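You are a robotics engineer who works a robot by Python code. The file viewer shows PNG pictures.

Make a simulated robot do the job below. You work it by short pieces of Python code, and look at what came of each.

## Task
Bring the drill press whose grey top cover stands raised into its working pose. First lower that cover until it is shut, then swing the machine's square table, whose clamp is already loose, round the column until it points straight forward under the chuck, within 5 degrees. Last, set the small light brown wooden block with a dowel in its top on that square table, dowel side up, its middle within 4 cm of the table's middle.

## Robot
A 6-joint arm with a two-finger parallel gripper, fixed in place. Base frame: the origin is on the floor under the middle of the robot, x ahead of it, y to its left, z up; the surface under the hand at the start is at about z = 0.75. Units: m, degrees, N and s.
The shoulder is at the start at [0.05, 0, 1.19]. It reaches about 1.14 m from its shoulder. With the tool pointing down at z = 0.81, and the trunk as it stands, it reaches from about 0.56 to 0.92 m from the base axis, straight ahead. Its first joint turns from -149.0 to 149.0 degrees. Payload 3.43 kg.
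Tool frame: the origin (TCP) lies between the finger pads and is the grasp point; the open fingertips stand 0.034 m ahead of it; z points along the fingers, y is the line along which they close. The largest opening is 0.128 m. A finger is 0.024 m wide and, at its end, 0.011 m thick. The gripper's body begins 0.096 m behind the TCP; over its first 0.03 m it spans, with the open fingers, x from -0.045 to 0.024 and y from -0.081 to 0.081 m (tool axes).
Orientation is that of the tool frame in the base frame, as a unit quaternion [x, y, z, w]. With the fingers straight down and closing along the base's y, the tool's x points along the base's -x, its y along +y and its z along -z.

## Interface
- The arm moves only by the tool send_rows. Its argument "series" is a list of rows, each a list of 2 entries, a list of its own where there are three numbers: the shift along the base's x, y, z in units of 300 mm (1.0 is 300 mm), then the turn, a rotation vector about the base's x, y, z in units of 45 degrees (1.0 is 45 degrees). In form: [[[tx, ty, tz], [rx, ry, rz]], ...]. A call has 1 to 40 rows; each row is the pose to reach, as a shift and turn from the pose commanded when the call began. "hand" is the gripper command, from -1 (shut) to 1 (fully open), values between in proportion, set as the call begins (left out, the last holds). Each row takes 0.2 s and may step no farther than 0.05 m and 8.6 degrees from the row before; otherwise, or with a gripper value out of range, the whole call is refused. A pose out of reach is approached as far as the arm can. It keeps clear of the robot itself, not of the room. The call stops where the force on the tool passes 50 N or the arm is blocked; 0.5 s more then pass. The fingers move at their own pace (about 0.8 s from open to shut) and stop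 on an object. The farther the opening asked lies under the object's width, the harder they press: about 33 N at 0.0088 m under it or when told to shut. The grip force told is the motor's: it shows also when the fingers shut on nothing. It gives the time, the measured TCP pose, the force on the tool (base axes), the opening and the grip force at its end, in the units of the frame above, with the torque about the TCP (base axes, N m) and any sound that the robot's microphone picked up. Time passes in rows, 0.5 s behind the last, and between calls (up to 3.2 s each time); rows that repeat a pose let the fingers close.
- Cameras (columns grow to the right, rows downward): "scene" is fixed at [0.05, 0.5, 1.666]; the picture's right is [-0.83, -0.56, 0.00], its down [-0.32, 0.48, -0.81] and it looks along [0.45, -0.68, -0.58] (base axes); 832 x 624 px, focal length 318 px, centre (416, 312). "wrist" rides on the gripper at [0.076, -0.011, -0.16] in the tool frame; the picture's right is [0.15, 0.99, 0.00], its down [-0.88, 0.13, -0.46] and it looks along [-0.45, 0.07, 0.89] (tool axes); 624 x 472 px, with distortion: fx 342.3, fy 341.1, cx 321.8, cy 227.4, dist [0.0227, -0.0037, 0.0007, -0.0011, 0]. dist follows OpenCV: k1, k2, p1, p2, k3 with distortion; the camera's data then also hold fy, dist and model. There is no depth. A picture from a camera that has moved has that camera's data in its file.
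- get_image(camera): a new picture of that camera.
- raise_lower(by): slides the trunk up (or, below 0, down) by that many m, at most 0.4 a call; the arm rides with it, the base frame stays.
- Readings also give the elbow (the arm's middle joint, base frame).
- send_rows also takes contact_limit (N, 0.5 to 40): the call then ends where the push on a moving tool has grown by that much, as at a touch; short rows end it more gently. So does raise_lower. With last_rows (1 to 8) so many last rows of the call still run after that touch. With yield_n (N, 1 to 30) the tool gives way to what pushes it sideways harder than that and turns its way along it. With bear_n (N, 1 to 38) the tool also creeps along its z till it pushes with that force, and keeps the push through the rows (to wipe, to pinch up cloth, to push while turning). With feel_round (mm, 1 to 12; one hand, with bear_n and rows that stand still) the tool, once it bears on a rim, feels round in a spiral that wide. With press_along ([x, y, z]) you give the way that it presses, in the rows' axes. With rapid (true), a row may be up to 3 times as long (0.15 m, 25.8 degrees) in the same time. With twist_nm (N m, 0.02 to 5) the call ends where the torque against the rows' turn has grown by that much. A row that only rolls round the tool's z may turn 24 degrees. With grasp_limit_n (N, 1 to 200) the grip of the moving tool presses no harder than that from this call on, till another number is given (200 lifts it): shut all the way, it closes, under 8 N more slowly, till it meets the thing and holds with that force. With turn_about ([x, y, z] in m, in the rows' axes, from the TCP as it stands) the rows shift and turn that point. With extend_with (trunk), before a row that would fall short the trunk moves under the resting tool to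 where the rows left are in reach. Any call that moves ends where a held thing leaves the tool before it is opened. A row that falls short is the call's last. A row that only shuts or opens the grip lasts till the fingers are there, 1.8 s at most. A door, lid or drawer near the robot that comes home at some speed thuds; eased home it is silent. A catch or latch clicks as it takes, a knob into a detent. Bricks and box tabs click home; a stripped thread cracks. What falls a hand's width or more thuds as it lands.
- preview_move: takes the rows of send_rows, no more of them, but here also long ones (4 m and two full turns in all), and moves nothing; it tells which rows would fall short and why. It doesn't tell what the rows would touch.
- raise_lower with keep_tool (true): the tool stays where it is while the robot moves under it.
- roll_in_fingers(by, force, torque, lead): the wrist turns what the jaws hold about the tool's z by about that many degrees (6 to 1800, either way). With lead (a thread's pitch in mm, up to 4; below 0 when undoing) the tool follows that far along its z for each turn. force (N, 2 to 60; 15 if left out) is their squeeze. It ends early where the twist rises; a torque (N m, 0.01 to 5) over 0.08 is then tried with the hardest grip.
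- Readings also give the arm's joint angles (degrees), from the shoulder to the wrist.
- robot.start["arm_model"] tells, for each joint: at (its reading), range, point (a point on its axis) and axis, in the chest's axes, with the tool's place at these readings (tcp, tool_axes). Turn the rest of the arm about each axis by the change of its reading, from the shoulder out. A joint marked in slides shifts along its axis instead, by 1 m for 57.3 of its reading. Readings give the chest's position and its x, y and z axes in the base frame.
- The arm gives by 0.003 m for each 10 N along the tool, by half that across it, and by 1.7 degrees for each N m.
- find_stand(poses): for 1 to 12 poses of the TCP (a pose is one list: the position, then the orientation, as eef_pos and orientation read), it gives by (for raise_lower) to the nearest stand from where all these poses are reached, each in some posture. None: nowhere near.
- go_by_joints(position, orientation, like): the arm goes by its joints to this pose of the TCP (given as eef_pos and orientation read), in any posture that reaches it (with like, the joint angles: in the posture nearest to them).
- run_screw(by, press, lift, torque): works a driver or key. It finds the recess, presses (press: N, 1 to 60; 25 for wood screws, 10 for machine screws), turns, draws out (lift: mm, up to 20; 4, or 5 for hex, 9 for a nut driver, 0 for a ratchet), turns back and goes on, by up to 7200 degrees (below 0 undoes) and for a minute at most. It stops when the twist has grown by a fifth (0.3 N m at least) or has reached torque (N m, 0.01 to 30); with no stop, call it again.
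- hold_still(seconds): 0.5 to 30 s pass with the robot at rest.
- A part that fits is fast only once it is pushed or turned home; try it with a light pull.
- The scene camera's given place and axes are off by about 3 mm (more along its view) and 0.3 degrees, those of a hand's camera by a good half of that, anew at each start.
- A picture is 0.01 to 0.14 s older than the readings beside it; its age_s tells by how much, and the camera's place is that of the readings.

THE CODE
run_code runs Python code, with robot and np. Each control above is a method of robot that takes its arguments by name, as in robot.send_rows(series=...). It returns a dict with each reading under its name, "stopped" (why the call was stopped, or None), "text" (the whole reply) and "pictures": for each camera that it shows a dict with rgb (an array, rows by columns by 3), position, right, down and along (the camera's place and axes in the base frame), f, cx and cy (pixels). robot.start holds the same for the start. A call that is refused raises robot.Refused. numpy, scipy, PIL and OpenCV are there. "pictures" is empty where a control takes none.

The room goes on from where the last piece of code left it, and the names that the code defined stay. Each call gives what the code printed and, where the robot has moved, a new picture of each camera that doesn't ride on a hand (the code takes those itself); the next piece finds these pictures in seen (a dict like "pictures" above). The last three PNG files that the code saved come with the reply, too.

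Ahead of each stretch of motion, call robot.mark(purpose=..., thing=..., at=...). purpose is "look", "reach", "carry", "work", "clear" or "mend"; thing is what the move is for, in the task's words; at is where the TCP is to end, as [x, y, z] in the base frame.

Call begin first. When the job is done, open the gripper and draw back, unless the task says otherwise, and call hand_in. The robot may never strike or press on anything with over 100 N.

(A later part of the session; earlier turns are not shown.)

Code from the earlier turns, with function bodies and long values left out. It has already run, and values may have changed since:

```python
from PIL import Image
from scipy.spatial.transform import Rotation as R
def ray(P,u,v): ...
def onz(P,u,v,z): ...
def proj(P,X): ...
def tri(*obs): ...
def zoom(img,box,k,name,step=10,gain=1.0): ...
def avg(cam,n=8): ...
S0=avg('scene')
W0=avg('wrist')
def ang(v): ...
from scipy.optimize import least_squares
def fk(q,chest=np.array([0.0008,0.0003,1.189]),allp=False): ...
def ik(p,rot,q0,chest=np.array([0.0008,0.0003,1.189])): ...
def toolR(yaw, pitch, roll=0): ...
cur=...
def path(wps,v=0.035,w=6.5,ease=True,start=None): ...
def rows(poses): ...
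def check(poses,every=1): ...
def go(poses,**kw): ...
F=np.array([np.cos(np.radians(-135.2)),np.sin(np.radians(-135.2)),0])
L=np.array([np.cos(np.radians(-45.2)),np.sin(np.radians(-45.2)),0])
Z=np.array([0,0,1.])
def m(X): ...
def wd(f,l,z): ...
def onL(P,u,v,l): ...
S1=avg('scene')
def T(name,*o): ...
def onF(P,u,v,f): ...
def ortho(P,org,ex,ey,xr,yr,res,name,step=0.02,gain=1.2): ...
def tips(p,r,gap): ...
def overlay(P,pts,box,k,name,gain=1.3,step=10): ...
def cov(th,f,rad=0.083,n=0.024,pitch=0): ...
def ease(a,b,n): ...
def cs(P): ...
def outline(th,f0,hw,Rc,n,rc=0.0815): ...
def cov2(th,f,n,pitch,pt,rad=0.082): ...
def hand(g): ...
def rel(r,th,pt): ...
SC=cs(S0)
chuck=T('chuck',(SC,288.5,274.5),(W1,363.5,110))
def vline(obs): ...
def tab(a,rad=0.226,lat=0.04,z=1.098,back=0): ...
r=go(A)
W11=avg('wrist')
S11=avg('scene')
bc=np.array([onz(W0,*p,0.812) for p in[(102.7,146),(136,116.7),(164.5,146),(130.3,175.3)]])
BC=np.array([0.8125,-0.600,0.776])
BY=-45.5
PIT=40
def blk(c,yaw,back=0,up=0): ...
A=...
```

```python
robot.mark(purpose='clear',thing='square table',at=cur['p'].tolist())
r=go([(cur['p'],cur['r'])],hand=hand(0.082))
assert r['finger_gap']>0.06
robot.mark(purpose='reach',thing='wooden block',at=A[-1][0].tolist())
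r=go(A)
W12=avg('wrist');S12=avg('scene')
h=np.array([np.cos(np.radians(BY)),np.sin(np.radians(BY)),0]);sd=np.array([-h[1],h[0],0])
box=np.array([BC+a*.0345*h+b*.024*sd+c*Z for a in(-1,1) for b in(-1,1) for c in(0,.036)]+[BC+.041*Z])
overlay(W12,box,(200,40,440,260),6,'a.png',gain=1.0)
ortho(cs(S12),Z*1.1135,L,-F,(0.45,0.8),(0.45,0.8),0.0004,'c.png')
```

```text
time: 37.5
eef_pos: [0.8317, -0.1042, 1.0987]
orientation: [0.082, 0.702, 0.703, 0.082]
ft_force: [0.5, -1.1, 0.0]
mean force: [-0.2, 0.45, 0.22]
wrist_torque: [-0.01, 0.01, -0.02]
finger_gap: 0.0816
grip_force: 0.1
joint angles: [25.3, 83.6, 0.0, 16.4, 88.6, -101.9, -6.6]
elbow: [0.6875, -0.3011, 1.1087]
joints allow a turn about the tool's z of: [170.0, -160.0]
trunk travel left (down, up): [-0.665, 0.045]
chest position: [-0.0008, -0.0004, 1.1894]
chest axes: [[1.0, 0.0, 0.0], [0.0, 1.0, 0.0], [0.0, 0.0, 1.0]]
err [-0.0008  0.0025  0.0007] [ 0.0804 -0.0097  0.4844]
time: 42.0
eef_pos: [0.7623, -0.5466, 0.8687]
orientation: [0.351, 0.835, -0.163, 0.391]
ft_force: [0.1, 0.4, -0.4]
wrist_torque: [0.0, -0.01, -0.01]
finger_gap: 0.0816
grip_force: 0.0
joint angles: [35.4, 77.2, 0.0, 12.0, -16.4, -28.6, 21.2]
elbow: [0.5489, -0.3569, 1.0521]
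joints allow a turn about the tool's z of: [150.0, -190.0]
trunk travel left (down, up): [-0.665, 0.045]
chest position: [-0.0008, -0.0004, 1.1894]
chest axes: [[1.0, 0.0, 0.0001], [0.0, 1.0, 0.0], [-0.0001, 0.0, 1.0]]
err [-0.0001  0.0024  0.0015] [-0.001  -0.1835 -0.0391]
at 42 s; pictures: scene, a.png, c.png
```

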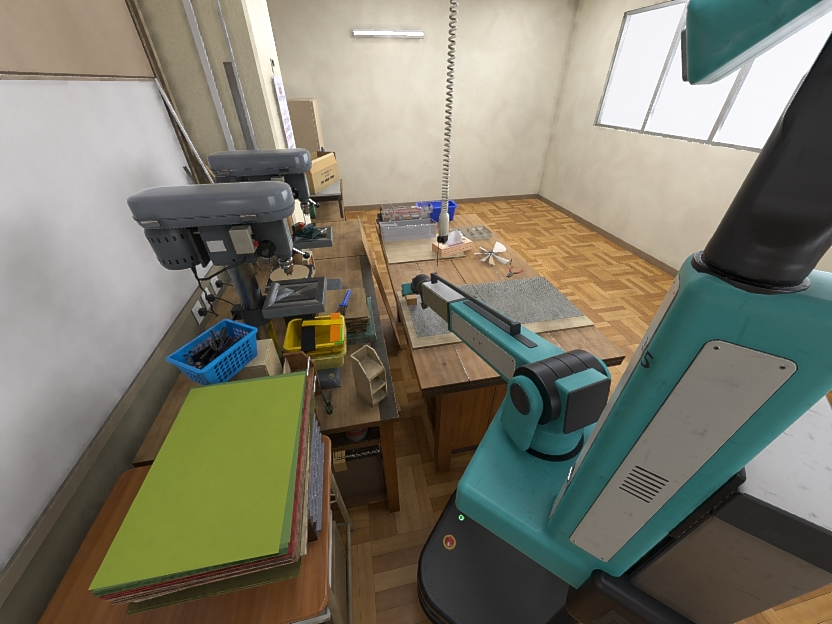

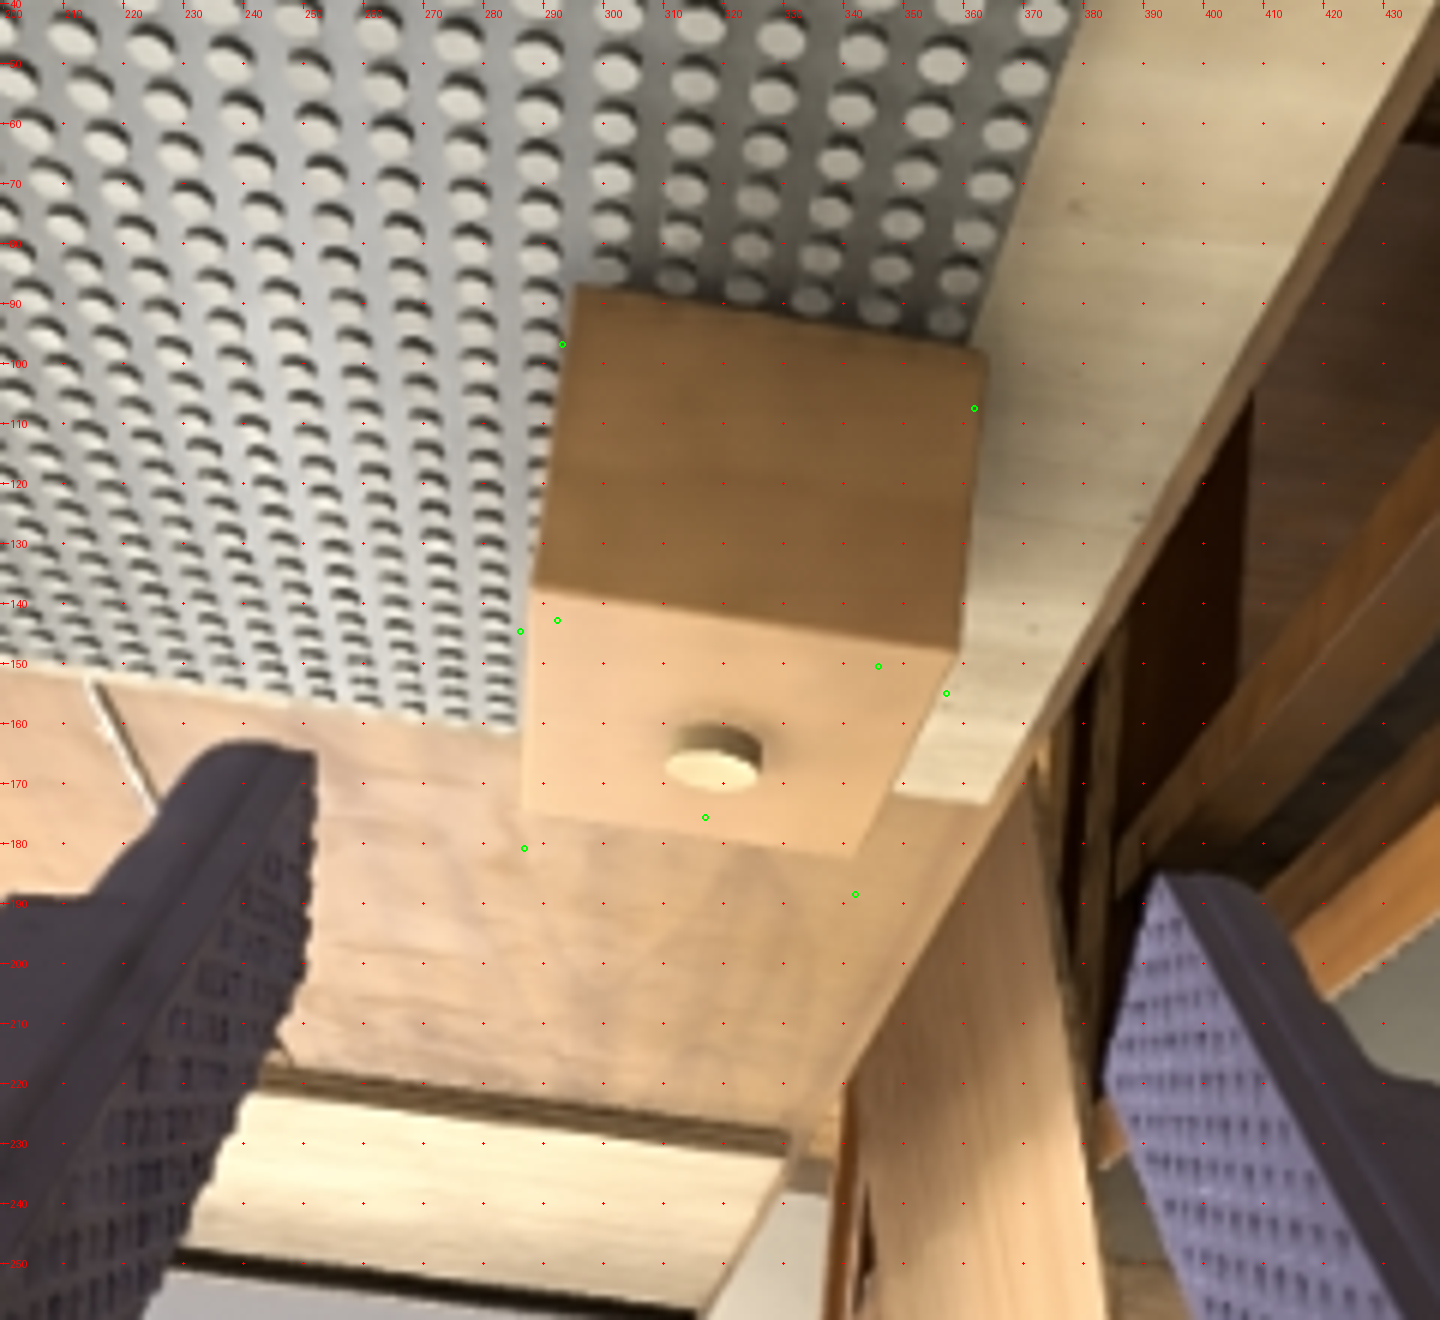

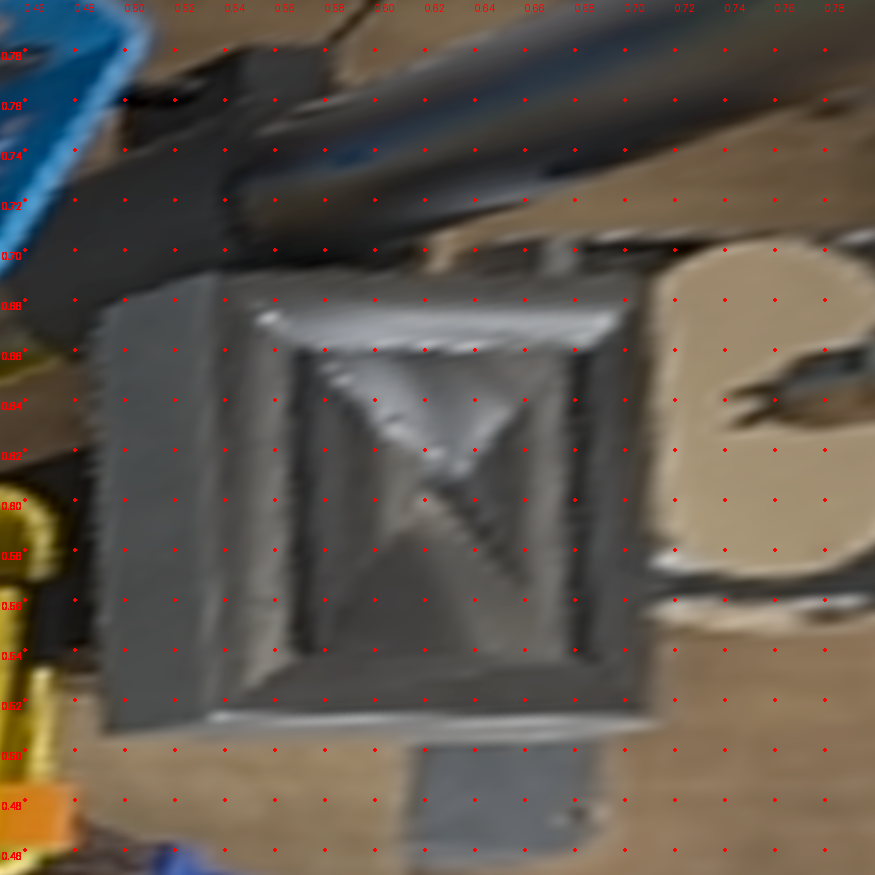

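```python
obs=[(W12,(-1,-1,0),(295.5,86.5)),(W12,(-1,1,0),(364,98)),(W12,(-1,-1,1),(288,137)),(W12,(-1,1,1),(359.3,148)),(W12,(1,-1,1),(286.5,174.5)),(W12,(1,1,1),(341.3,182.5)),
(W0,(1,-1,1),(101.3,146.8)),(W0,(-1,-1,1),(136.5,116)),(W0,(-1,1,1),(164.7,147)),(W0,(1,1,1),(130.3,175.3)),(W0,(-1,1,0),(175.5,140)),(W0,(-1,-1,0),(149.3,111.7))]
def bp(x,k):
    h=np.array([np.cos(x[3]),np.sin(x[3]),0]);sd=np.array([-h[1],h[0],0])
    return x[:3]+k[0]*x[4]/2*h+k[1]*x[5]/2*sd+k[2]*x[6]*Z
so=least_squares(lambda x:np.concatenate([proj(P,bp(x,k))[0]-px for P,k,px in obs]),np.r_[BC,np.radians(BY),.069,.048,.036],x_scale=.01)
print(so.x,np.degrees(so.x[3]),so.fun.round(1))
T('dowel',(W12,318,168),(W0,131.7,147.6))
```

```text
[ 0.816  -0.6037  0.765  -0.8148  0.0701  0.0493  0.0392] -46.686587053334804 [-0.4 -0.  -0.5  0.1 -0.2 -0.  -0.6  0.1  0.  -0.1  0.3  0.  -0.  -0.1
  0.3  0.4  0.5  0.3 -0.2  0.   0.6  0.7  0.8  0.1]
dowel [ 0.8157 -0.6035  0.8087] m [-0.1536  1.003   0.8087] [0.0002, 0.0002]
at 42 s; pictures: none, as the robot has not moved
```

```python
BC=np.array([0.8145,-0.6035,0.7675]);BY=-46.2
A=path([blk(BC,BY)],v=0.028)
robot.mark(purpose='reach',thing='wooden block',at=A[-1][0].tolist())
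r=go(A)
assert np.linalg.norm(r['ft_force'])<4
r=go([(cur['p'],cur['r'])],hand=-1,grasp_limit_n=25)
RG=r
W13=avg('wrist')
zoom(W13,(200,80,440,300),6,'a.png')
```

```text
time: 43.7
eef_pos: [0.8025, -0.5903, 0.8046]
orientation: [0.355, 0.834, -0.165, 0.389]
ft_force: [0.0, 0.2, 0.7]
wrist_torque: [-0.02, -0.02, 0.01]
finger_gap: 0.0816
grip_force: 0.1
joint angles: [36.2, 73.6, 0.0, 16.3, -18.1, -25.2, 23.0]
elbow: [0.5942, -0.4014, 0.9923]
joints allow a turn about the tool's z of: [150.0, -190.0]
trunk travel left (down, up): [-0.665, 0.045]
chest position: [-0.0008, -0.0004, 1.1894]
chest axes: [[1.0, 0.0, 0.0001], [0.0, 1.0, 0.0], [-0.0001, 0.0, 1.0]]
err [-0.0023  0.0031 -0.0009] [ 0.0475 -0.0315  0.1109]
time: 45.2
eef_pos: [0.8023, -0.5905, 0.8046]
orientation: [0.355, 0.834, -0.165, 0.389]
ft_force: [-0.4, 0.2, 0.1]
mean force: [0.13, 0.0, -0.06]
wrist_torque: [0.01, 0.02, -0.01]
finger_gap: 0.0496
grip_force: 23.6
joint angles: [36.2, 73.6, 0.0, 16.3, -18.1, -25.2, 23.0]
elbow: [0.595, -0.3983, 0.9908]
joints allow a turn about the tool's z of: [150.0, -190.0]
trunk travel left (down, up): [-0.665, 0.045]
chest position: [-0.0008, -0.0004, 1.1894]
chest axes: [[1.0, 0.0, 0.0001], [0.0, 1.0, 0.0], [-0.0001, 0.0, 1.0]]
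err [-0.0025  0.0029 -0.0009] [ 0.0475 -0.0315  0.1109]
at 45 s; pictures: scene, a.png
```

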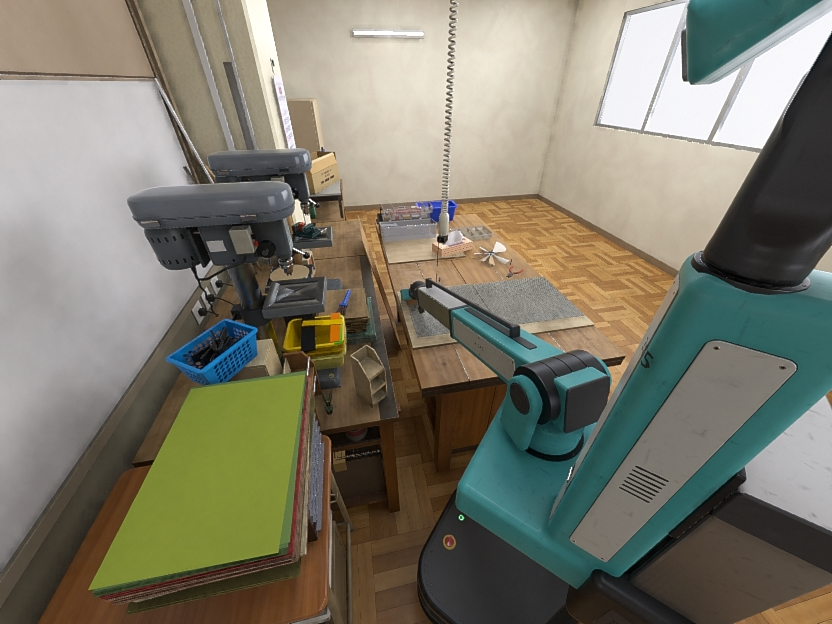

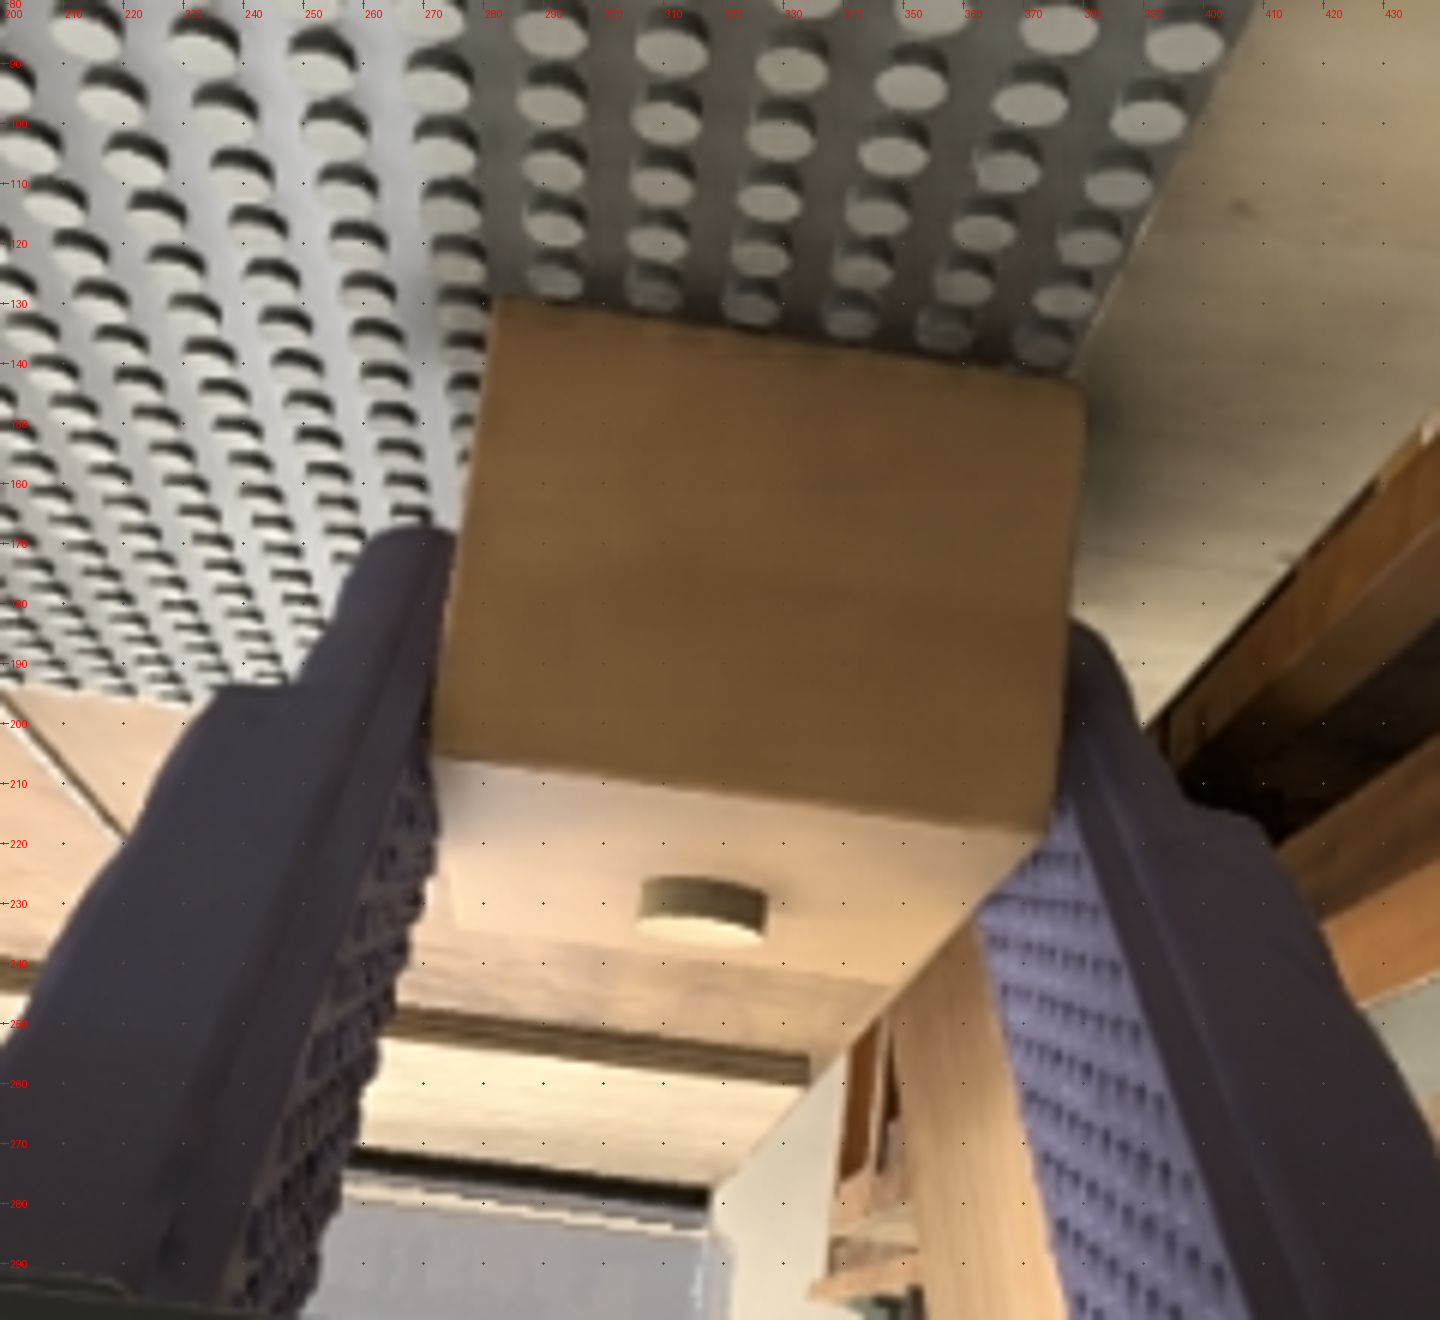

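```python
obs=[(W13,(-1,-1,0),(281.5,128.5)),(W13,(-1,1,0),(380.5,143)),(W13,(-1,-1,1),(271.3,205)),(W13,(-1,1,1),(375,218.5)),(W13,(1,-1,1),(275.5,234)),(W13,(1,1,1),(349,243.5))]
so=least_squares(lambda x:np.r_[np.concatenate([proj(P,bp(x,k))[0]-px for P,k,px in obs]),(x[5]-.0498)*1e4,(x[4]-.07)*1e3],np.r_[BC,np.radians(BY),.069,.048,.036],x_scale=.01)
print(so.x,np.degrees(so.x[3]),so.fun.round(1))
rg=R.from_quat(RG['orientation']);OFF=rg.inv().apply(so.x[:3]-RG['eef_pos']);print(OFF,so.x[:3]-RG['eef_pos'])
def held(c,yaw):
    rr=toolR(yaw,PIT);return np.array(c)-rr.apply(OFF),rr
TCEN=wd(-0.600,0.6215,1.115)
A=path([(cur['p']+[-0.004,0.012,0.06],toolR(BY+3,PIT)),held([0.79,-0.33,1.06],10),held(wd(-0.44,0.635,1.14),40),held(wd(-0.535,0.6215,1.128),44)],v=0.04,w=7)
check(A+[held(TCEN,44)],2);print(len(A),robot.preview_move(series=rows(A+[held(TCEN,44)]))['text'])
print(np.array([m(p+rr.apply(OFF)) for p,rr in A]))
```

```text
[ 0.8154 -0.6037  0.7646 -0.8096  0.07    0.0498  0.0397] -46.38525746566629 [ 0.8 -0.2  0.3  0.3 -0.7 -0.4 -0.4  0.2  0.1  0.   0.1  0.1  0.  -0. ]
[0.0187 0.0003 0.04  ] [ 0.0131 -0.0132 -0.04  ]
0 [ 0.804 -0.592  0.819] [ 36.3  74.6   0.   16.1 -16.4 -25.9  20.8]
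2 [ 0.799 -0.575  0.882] [ 36.8  78.8  -0.   14.4  -5.4 -29.    6.9]
4 [ 0.794 -0.536  0.943] [ 37.7  83.1  -0.   12.4  12.9 -34.2 -16.8]
6 [ 0.788 -0.479  0.999] [ 37.4  87.3  -0.   10.4  24.3 -41.9 -32.5]
8 [ 0.781 -0.413  1.049] [ 36.2  91.5   0.    8.8  31.5 -50.7 -43. ]
10 [ 0.773 -0.346  1.092] [ 34.6  95.3   0.    7.8  36.6 -59.6 -50.8]
12 [ 0.763 -0.28   1.133] [ 32.5  99.1   0.    7.1  40.3 -68.5 -56.5]
14 [ 0.75  -0.207  1.168] [ 29.4 102.5   0.    6.5  43.1 -76.5 -60.6]
16 [ 0.748 -0.14   1.18 ] [ 25.3 103.6   0.    6.4  45.  -81.2 -63.9]
18 [ 0.793 -0.087  1.172] [ 19.6 102.3  -0.    8.   44.2 -78.3 -62.8]
20 [ 0.85  -0.031  1.155] [ 13.7 100.2  -0.   10.1  42.5 -73.2 -60.3]
20 every row is in reach
[[-0.1538  1.0049  0.7793]
 [-0.1568  0.9997  0.8083]
 [-0.1638  0.99    0.8417]
 [-0.1757  0.9757  0.8729]
 [-0.1913  0.9572  0.9029]
 [-0.2098  0.9354  0.9316]
 [-0.2305  0.911   0.9589]
 [-0.2527  0.8846  0.9847]
 [-0.2754  0.8571  1.0089]
 [-0.298   0.8292  1.0315]
 [-0.3197  0.8017  1.0522]
 [-0.3402  0.7742  1.0718]
 [-0.3611  0.7436  1.0926]
 [-0.3825  0.7115  1.1124]
 [-0.4044  0.6798  1.1285]
 [-0.4267  0.6504  1.1383]
 [-0.4508  0.6272  1.1398]
 [-0.4873  0.6199  1.1368]
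 [-0.5197  0.6207  1.1316]
 [-0.535   0.6215  1.128 ]]
at 45 s; pictures: scene
```

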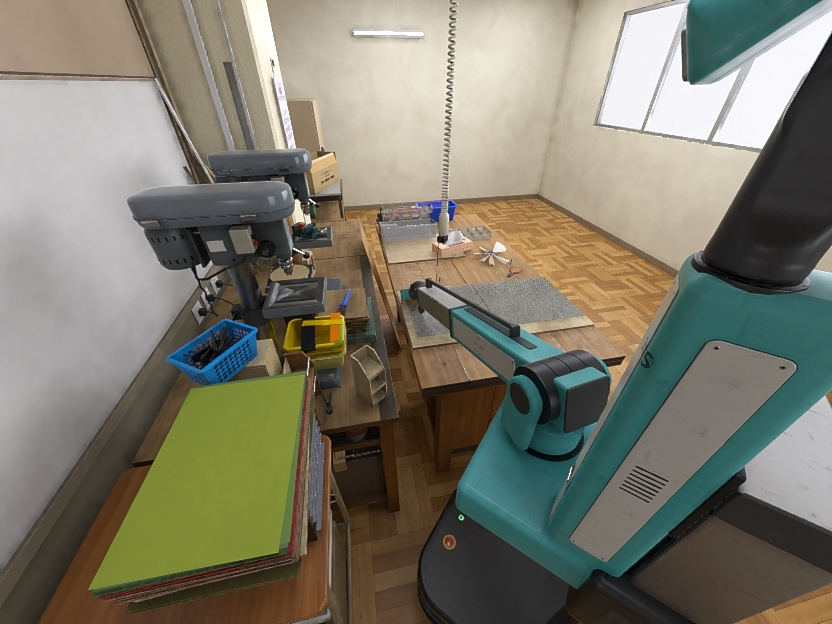

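```python
robot.mark(purpose='carry',thing='wooden block',at=held(TCEN,44)[0].tolist())
r=go(A)
W14=avg('wrist');S14=avg('scene')
overlay(W14,np.array([TCEN,chuck]+[TCEN+a*.089*F+b*.089*L for a in(-1,1) for b in(-1,1)]),(130,20,510,330),4,'a.png',step=20,gain=1.1)
zoom(S14,(240,215,380,330),11,'b.png',gain=1.3)
print(m(np.array(r['eef_pos'])+R.from_quat(r['orientation']).apply(OFF)))
```

```text
time: 49.7
eef_pos: [0.8037, -0.0755, 1.1694]
orientation: [-0.338, 0.842, 0.156, 0.392]
ft_force: [0.5, -0.2, -1.2]
wrist_torque: [-0.03, -0.02, -0.01]
finger_gap: 0.0496
grip_force: 23.5
joint angles: [18.3, 101.9, 0.0, 8.3, 43.8, -77.3, -62.4]
elbow: [0.5783, -0.1753, 1.3043]
joints allow a turn about the tool's z of: [230.0, -110.0]
trunk travel left (down, up): [-0.665, 0.045]
chest position: [-0.0009, -0.0005, 1.1894]
chest axes: [[1.0, 0.0, 0.0001], [0.0, 1.0, 0.0001], [-0.0001, -0.0001, 1.0]]
err [-0.0007  0.0016  0.0014] [-0.1797 -0.0019 -0.3175]
[-0.5356  0.62    1.1293]
at 50 s; pictures: scene, a.png, b.png
```

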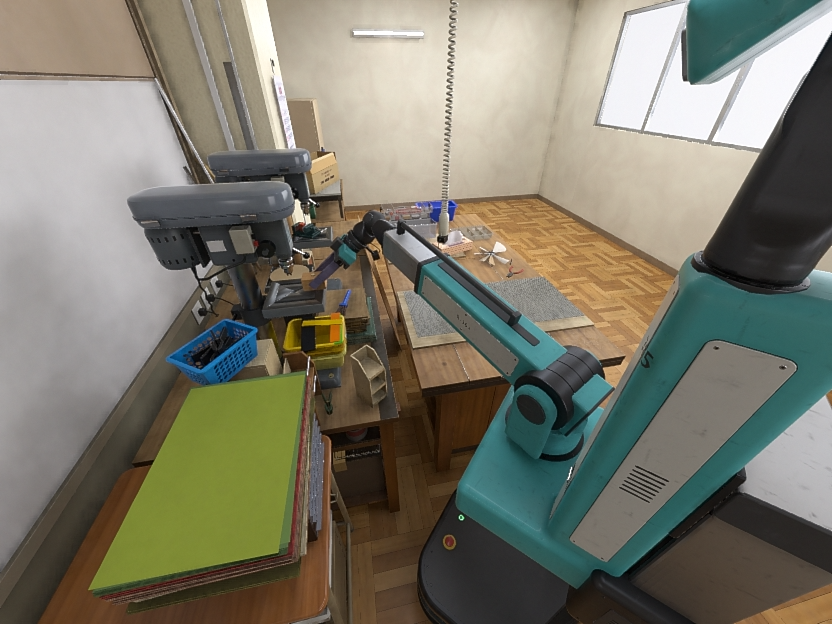

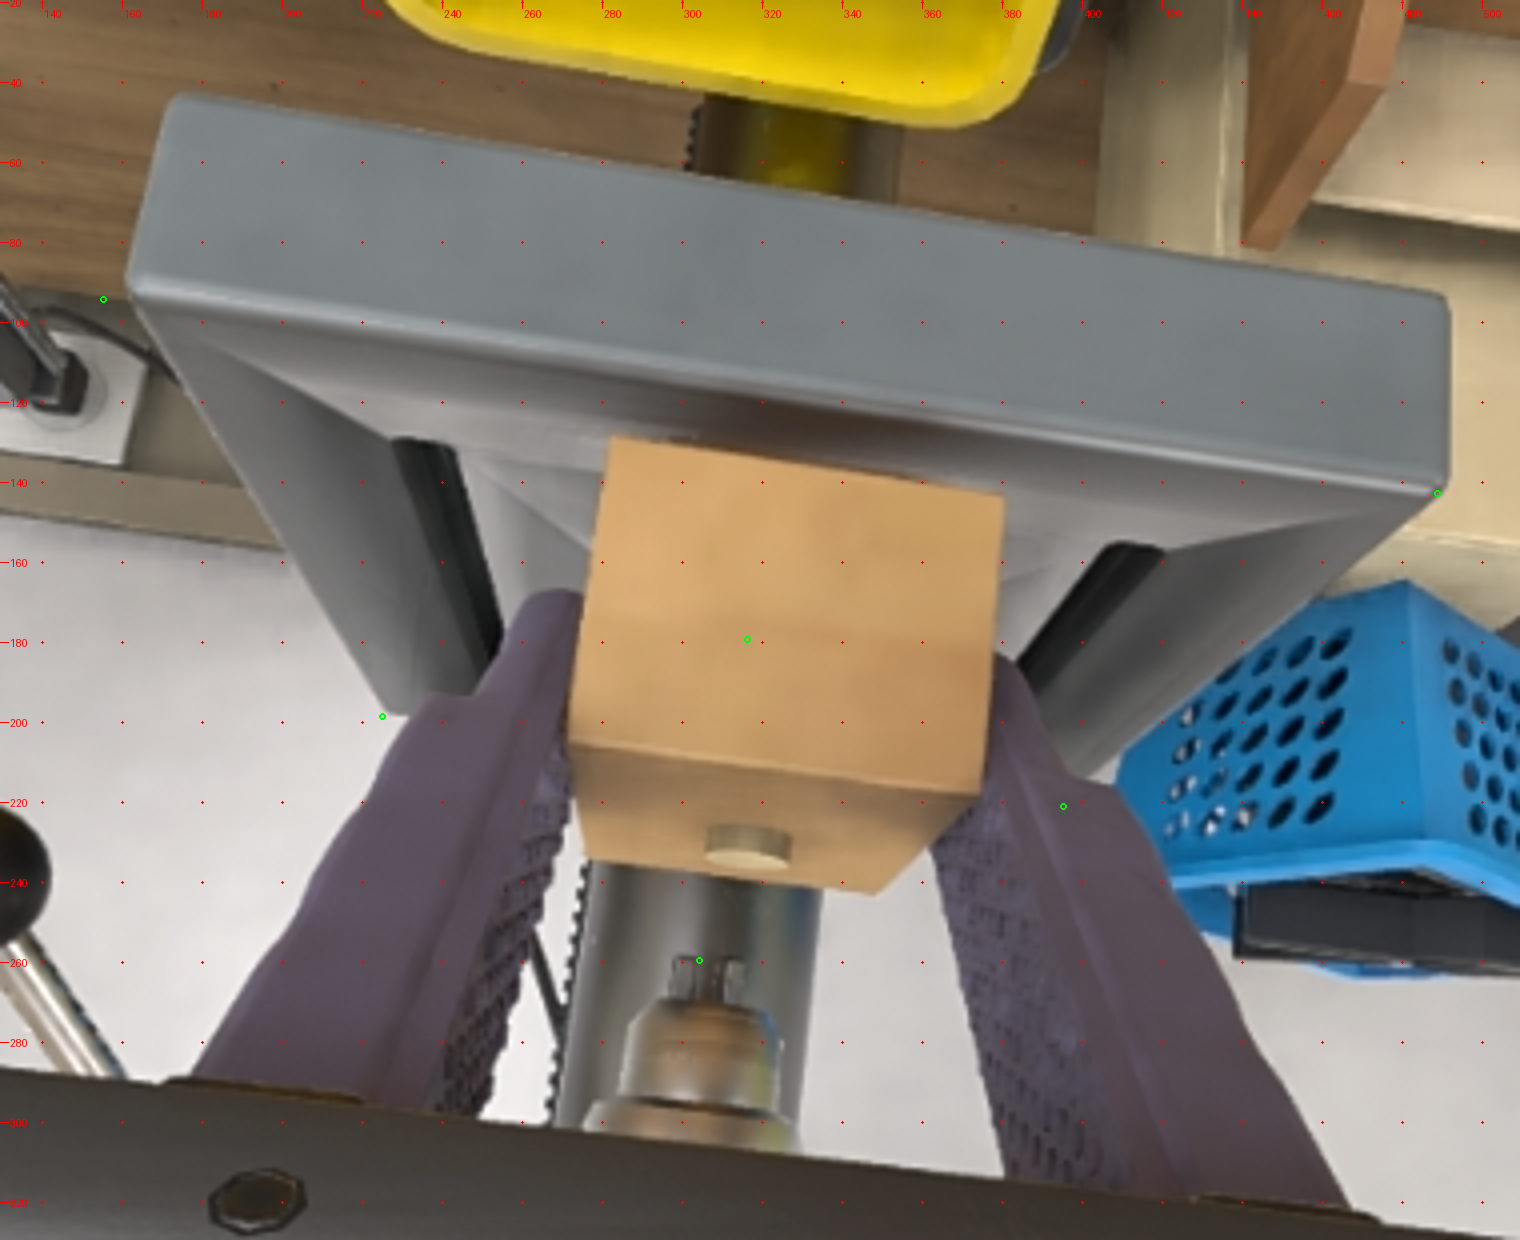

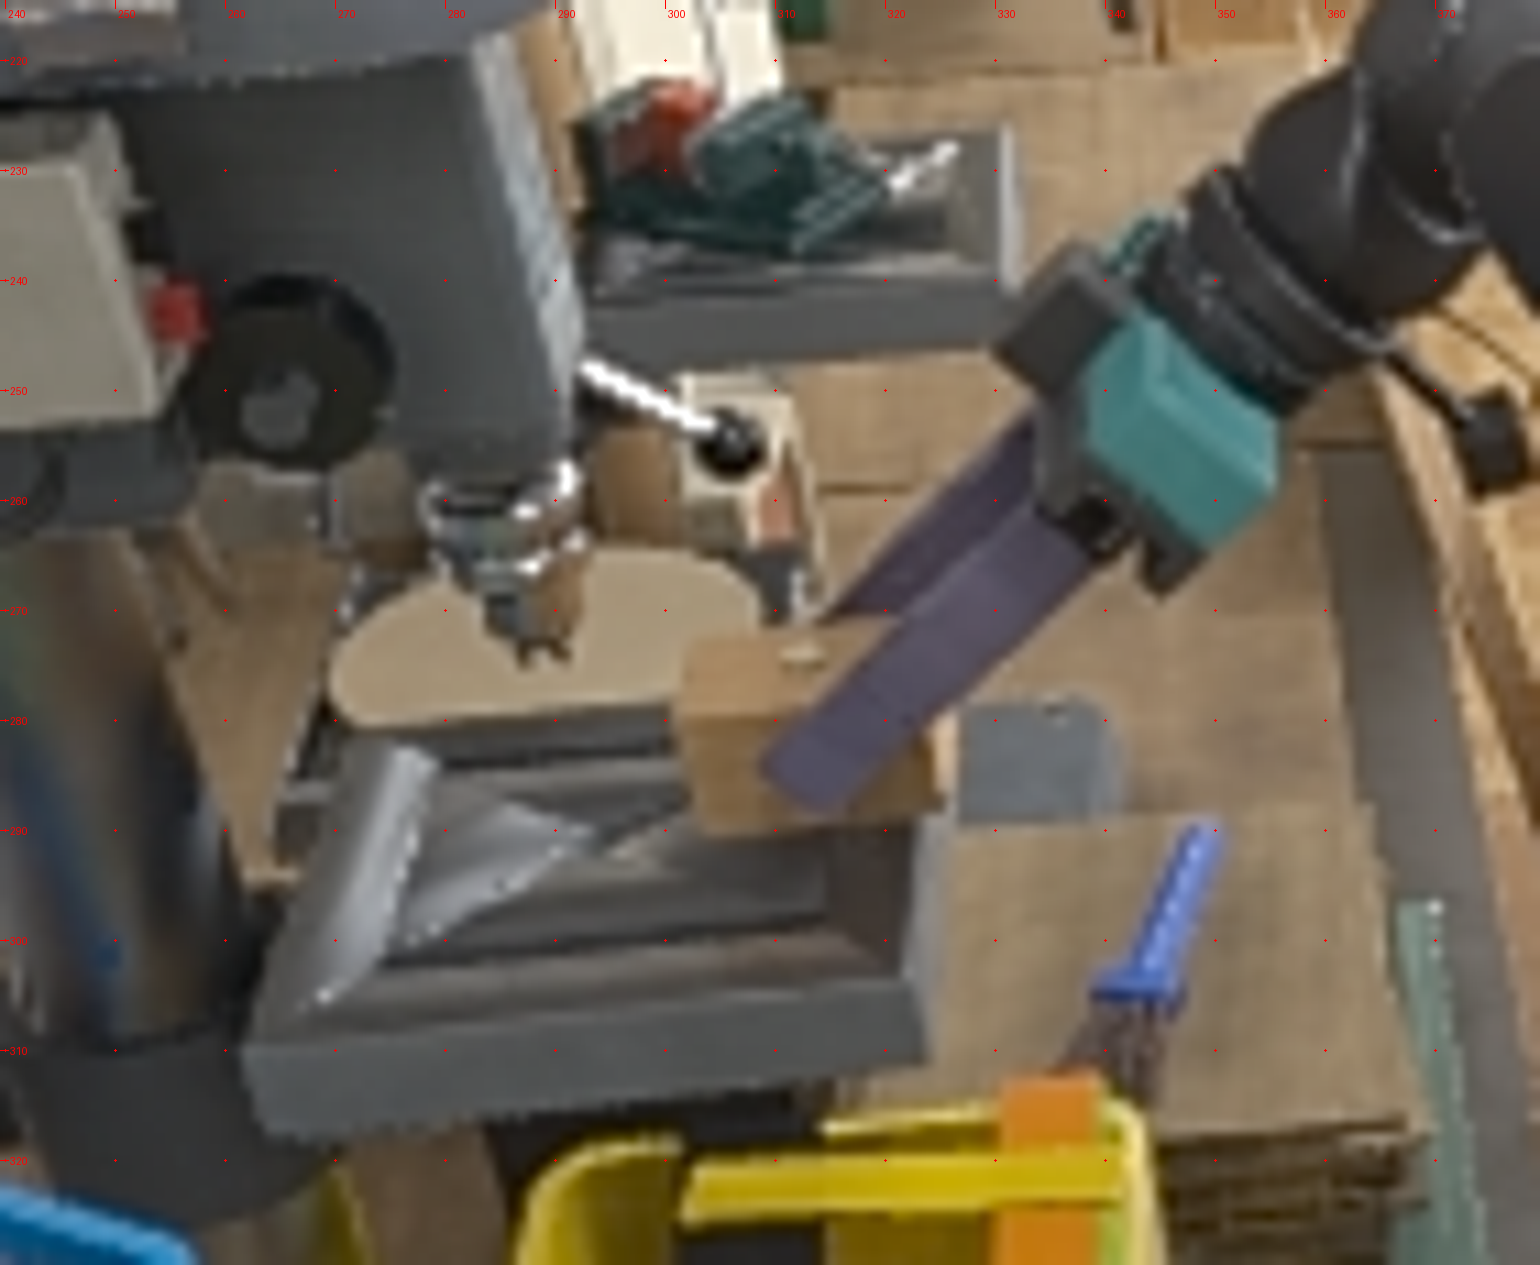

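```python
A=path([held(wd(-0.565,0.621,1.1215),44),held(wd(-0.598,0.621,1.119),44)],v=0.022)
r=go(A)
assert np.linalg.norm(r['ft_force'])<5
A=[held(wd(-0.598,0.621,z),44) for z in(1.117,1.115,1.1135,1.112,1.1105,1.109)]
r=go(A,contact_limit=3)
W15=avg('wrist');S15=avg('scene')
zoom(W15,(130,20,510,330),4,'a.png',step=20,gain=1.1)
zoom(S15,(240,215,380,330),11,'b.png',gain=1.3)
print(m(np.array(r['eef_pos'])+R.from_quat(r['orientation']).apply(OFF)))
```

```text
time: 51.0
eef_pos: [0.8489, -0.032, 1.1593]
orientation: [-0.338, 0.842, 0.156, 0.392]
ft_force: [-0.3, 0.2, -1.0]
wrist_torque: [0.01, 0.06, 0.01]
finger_gap: 0.0496
grip_force: 24.0
joint angles: [13.7, 100.6, 0.0, 9.9, 42.2, -73.2, -59.9]
elbow: [0.6169, -0.1381, 1.3004]
joints allow a turn about the tool's z of: [230.0, -110.0]
trunk travel left (down, up): [-0.665, 0.045]
chest position: [-0.0007, -0.0005, 1.1894]
chest axes: [[1.0, 0.0, 0.0], [0.0, 1.0, 0.0001], [0.0, -0.0001, 1.0]]
err [0.0002 0.0004 0.0003] [-0.1797 -0.0019 -0.3175]
time: 52.4
eef_pos: [0.8475, -0.0328, 1.1548]
orientation: [-0.336, 0.841, 0.156, 0.393]
ft_force: [-0.2, -0.4, 0.6]
wrist_torque: [0.05, 0.01, -0.01]
finger_gap: 0.0496
grip_force: 23.5
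joint angles: [13.8, 100.3, 0.0, 9.9, 42.4, -73.0, -60.2]
elbow: [0.6155, -0.1362, 1.294]
joints allow a turn about the tool's z of: [230.0, -110.0]
trunk travel left (down, up): [-0.665, 0.045]
chest position: [-0.0008, -0.0004, 1.1894]
chest axes: [[1.0, 0.0, 0.0001], [0.0, 1.0, 0.0], [-0.0001, 0.0, 1.0]]
stopped in row 4: the force on the tool changed by as much as was asked; the commanded pose now lies on the row's line, as far along as the tool got
err [-0.0012 -0.0004  0.0058] [-0.0329 -0.1069 -0.4898]
[-0.5969  0.6206  1.1148]
at 52 s; pictures: scene, a.png, b.png
```

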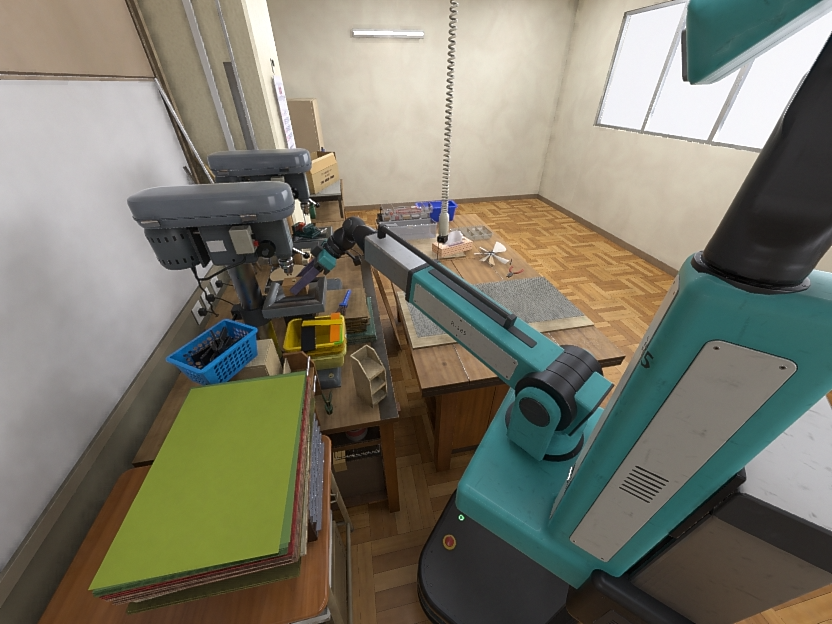

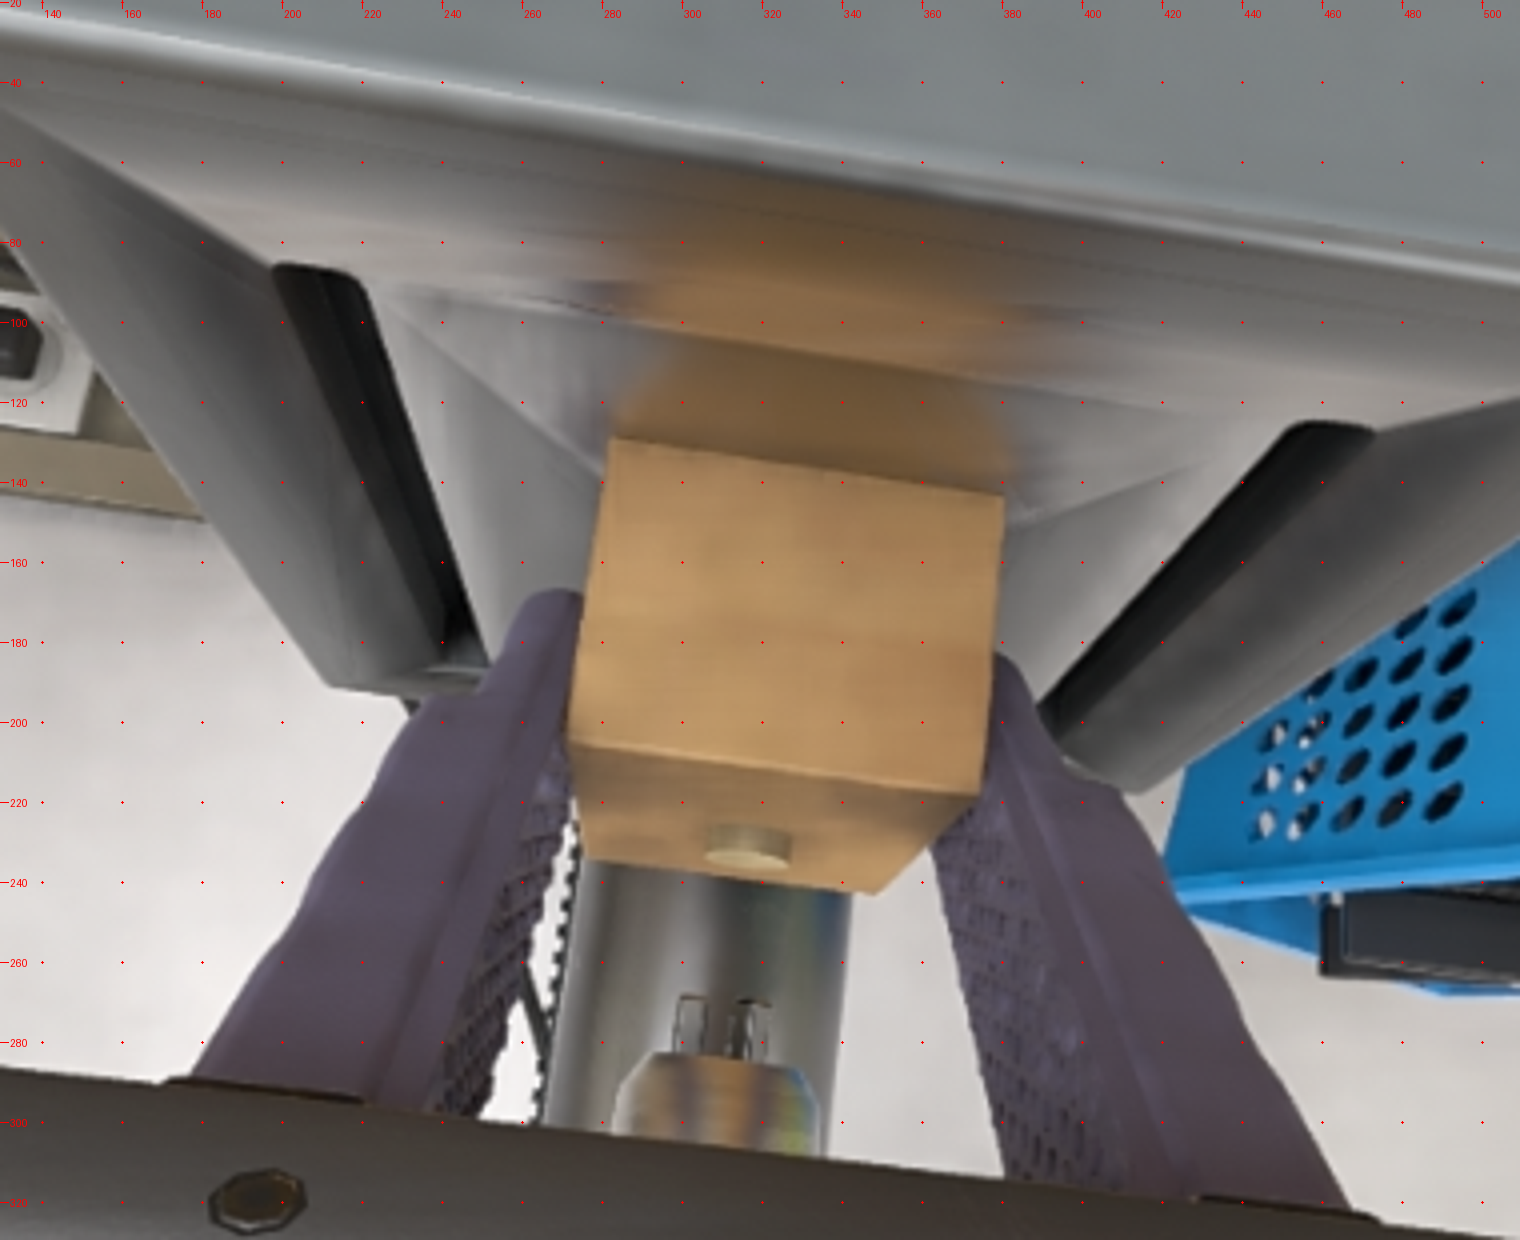

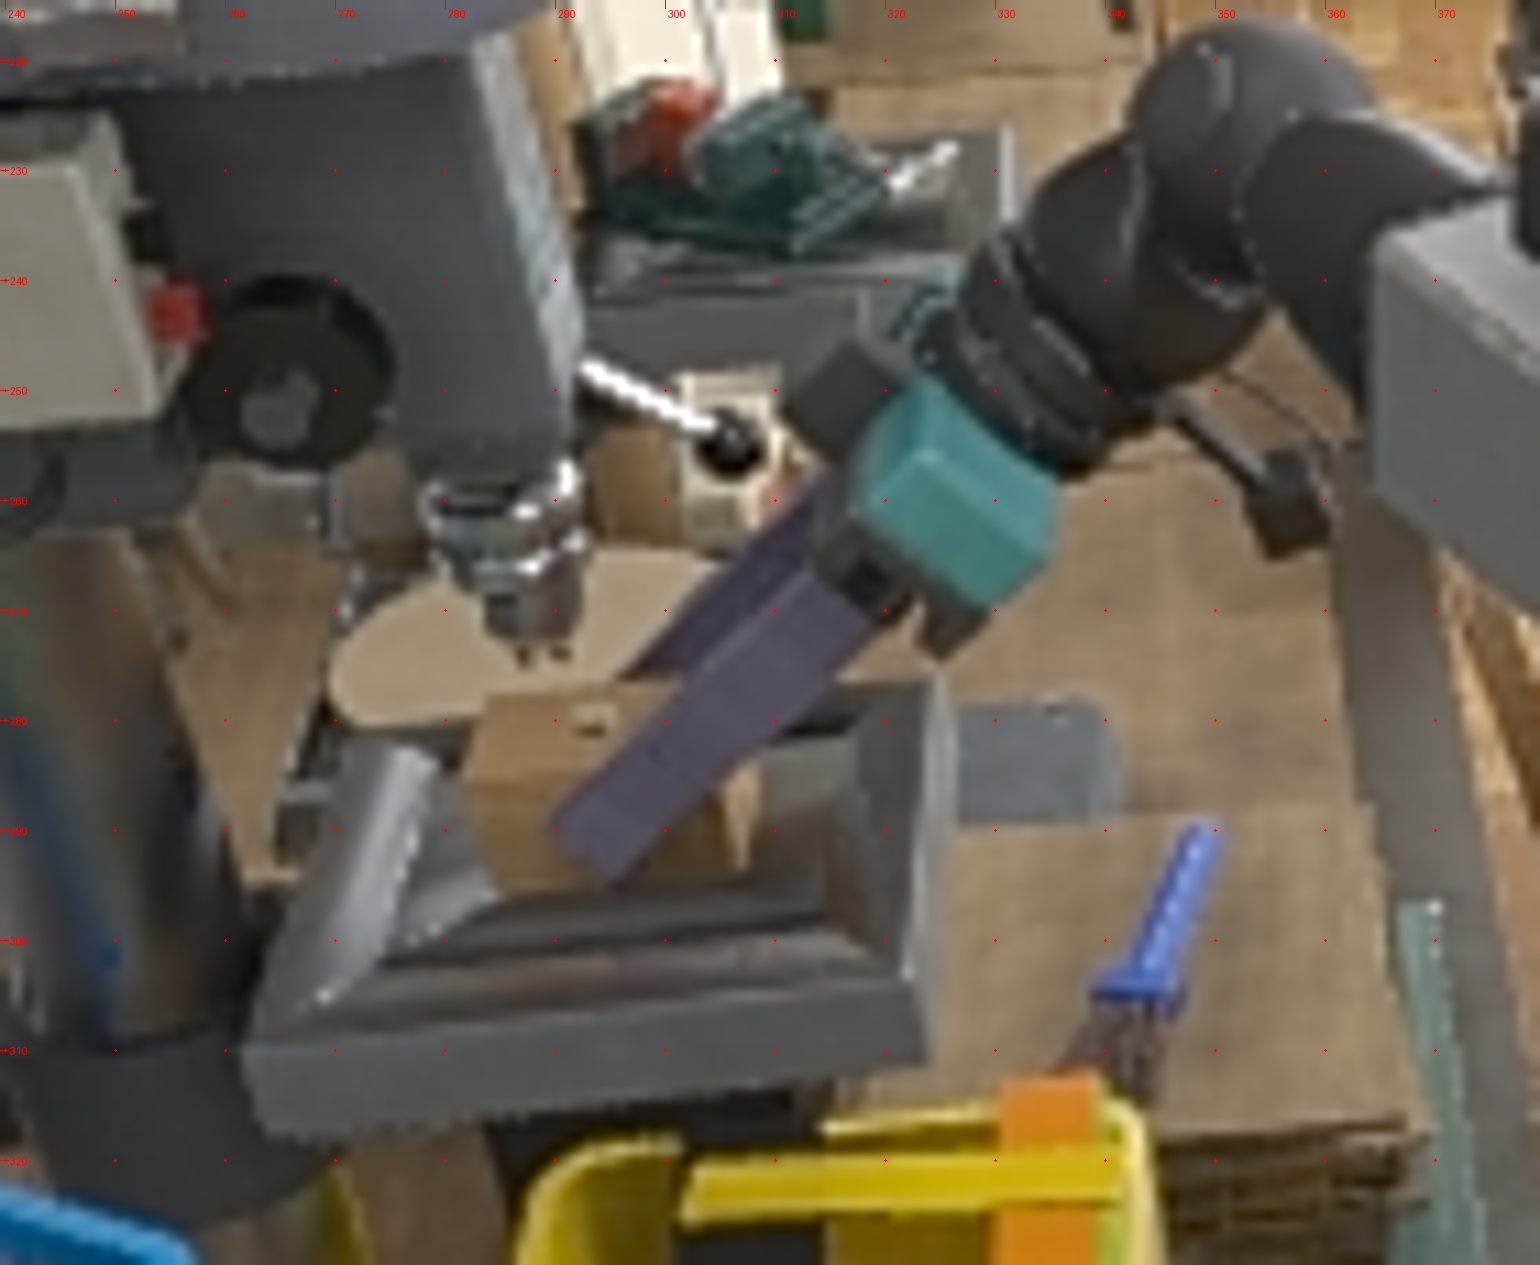

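```python
end=cur['p']+0.17*F+0.075*Z
robot.mark(purpose='clear',thing='wooden block',at=end.tolist())
r=go([(cur['p'],cur['r'])],hand=hand(0.095))
assert r['finger_gap']>0.08
r=go(path([(end,cur['r'])],v=0.038))
W16=avg('wrist');S16=avg('scene')
zoom(W16,(160,20,480,330),4,'a.png',step=20,gain=1.1)
zoom(S16,(115,160,375,340),6,'b.png',gain=1.3)
d=np.abs(S16['rgb'].astype(int)-S0['rgb']).max(2)
Image.fromarray(np.clip(d*4,0,255).astype(np.uint8)).resize((1248,936)).save('c.png')
```

```text
time: 53.5
eef_pos: [0.8496, -0.0314, 1.1543]
orientation: [-0.336, 0.841, 0.156, 0.393]
ft_force: [-0.4, -0.2, 0.2]
mean force: [-0.02, -0.23, 0.03]
wrist_torque: [0.0, 0.0, -0.01]
finger_gap: 0.0955
grip_force: 0.1
joint angles: [13.8, 100.2, 0.0, 9.9, 42.5, -73.0, -60.1]
elbow: [0.6169, -0.1366, 1.2949]
joints allow a turn about the tool's z of: [230.0, -110.0]
trunk travel left (down, up): [-0.665, 0.045]
chest position: [-0.0008, -0.0004, 1.1894]
chest axes: [[1.0, 0.0, 0.0001], [0.0, 1.0, 0.0], [-0.0001, 0.0, 1.0]]
err [ 0.0021  0.0014 -0.0005] [0. 0. 0.]
time: 55.4
eef_pos: [0.7286, -0.1507, 1.2314]
orientation: [-0.336, 0.841, 0.156, 0.393]
ft_force: [-0.4, 0.3, 0.6]
wrist_torque: [0.03, -0.01, 0.02]
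finger_gap: 0.0955
grip_force: 0.0
joint angles: [27.4, 108.1, 0.0, 7.0, 46.5, -87.9, -64.1]
elbow: [0.5053, -0.2383, 1.3618]
joints allow a turn about the tool's z of: [230.0, -100.0]
trunk travel left (down, up): [-0.665, 0.045]
chest position: [-0.0007, -0.0003, 1.1894]
chest axes: [[1.0, 0.0, 0.0], [0.0, 1.0, -0.0001], [0.0, 0.0001, 1.0]]
err [0.0017 0.0019 0.0016] [0. 0. 0.]
at 55 s; pictures: scene, a.png, b.png, c.png
```

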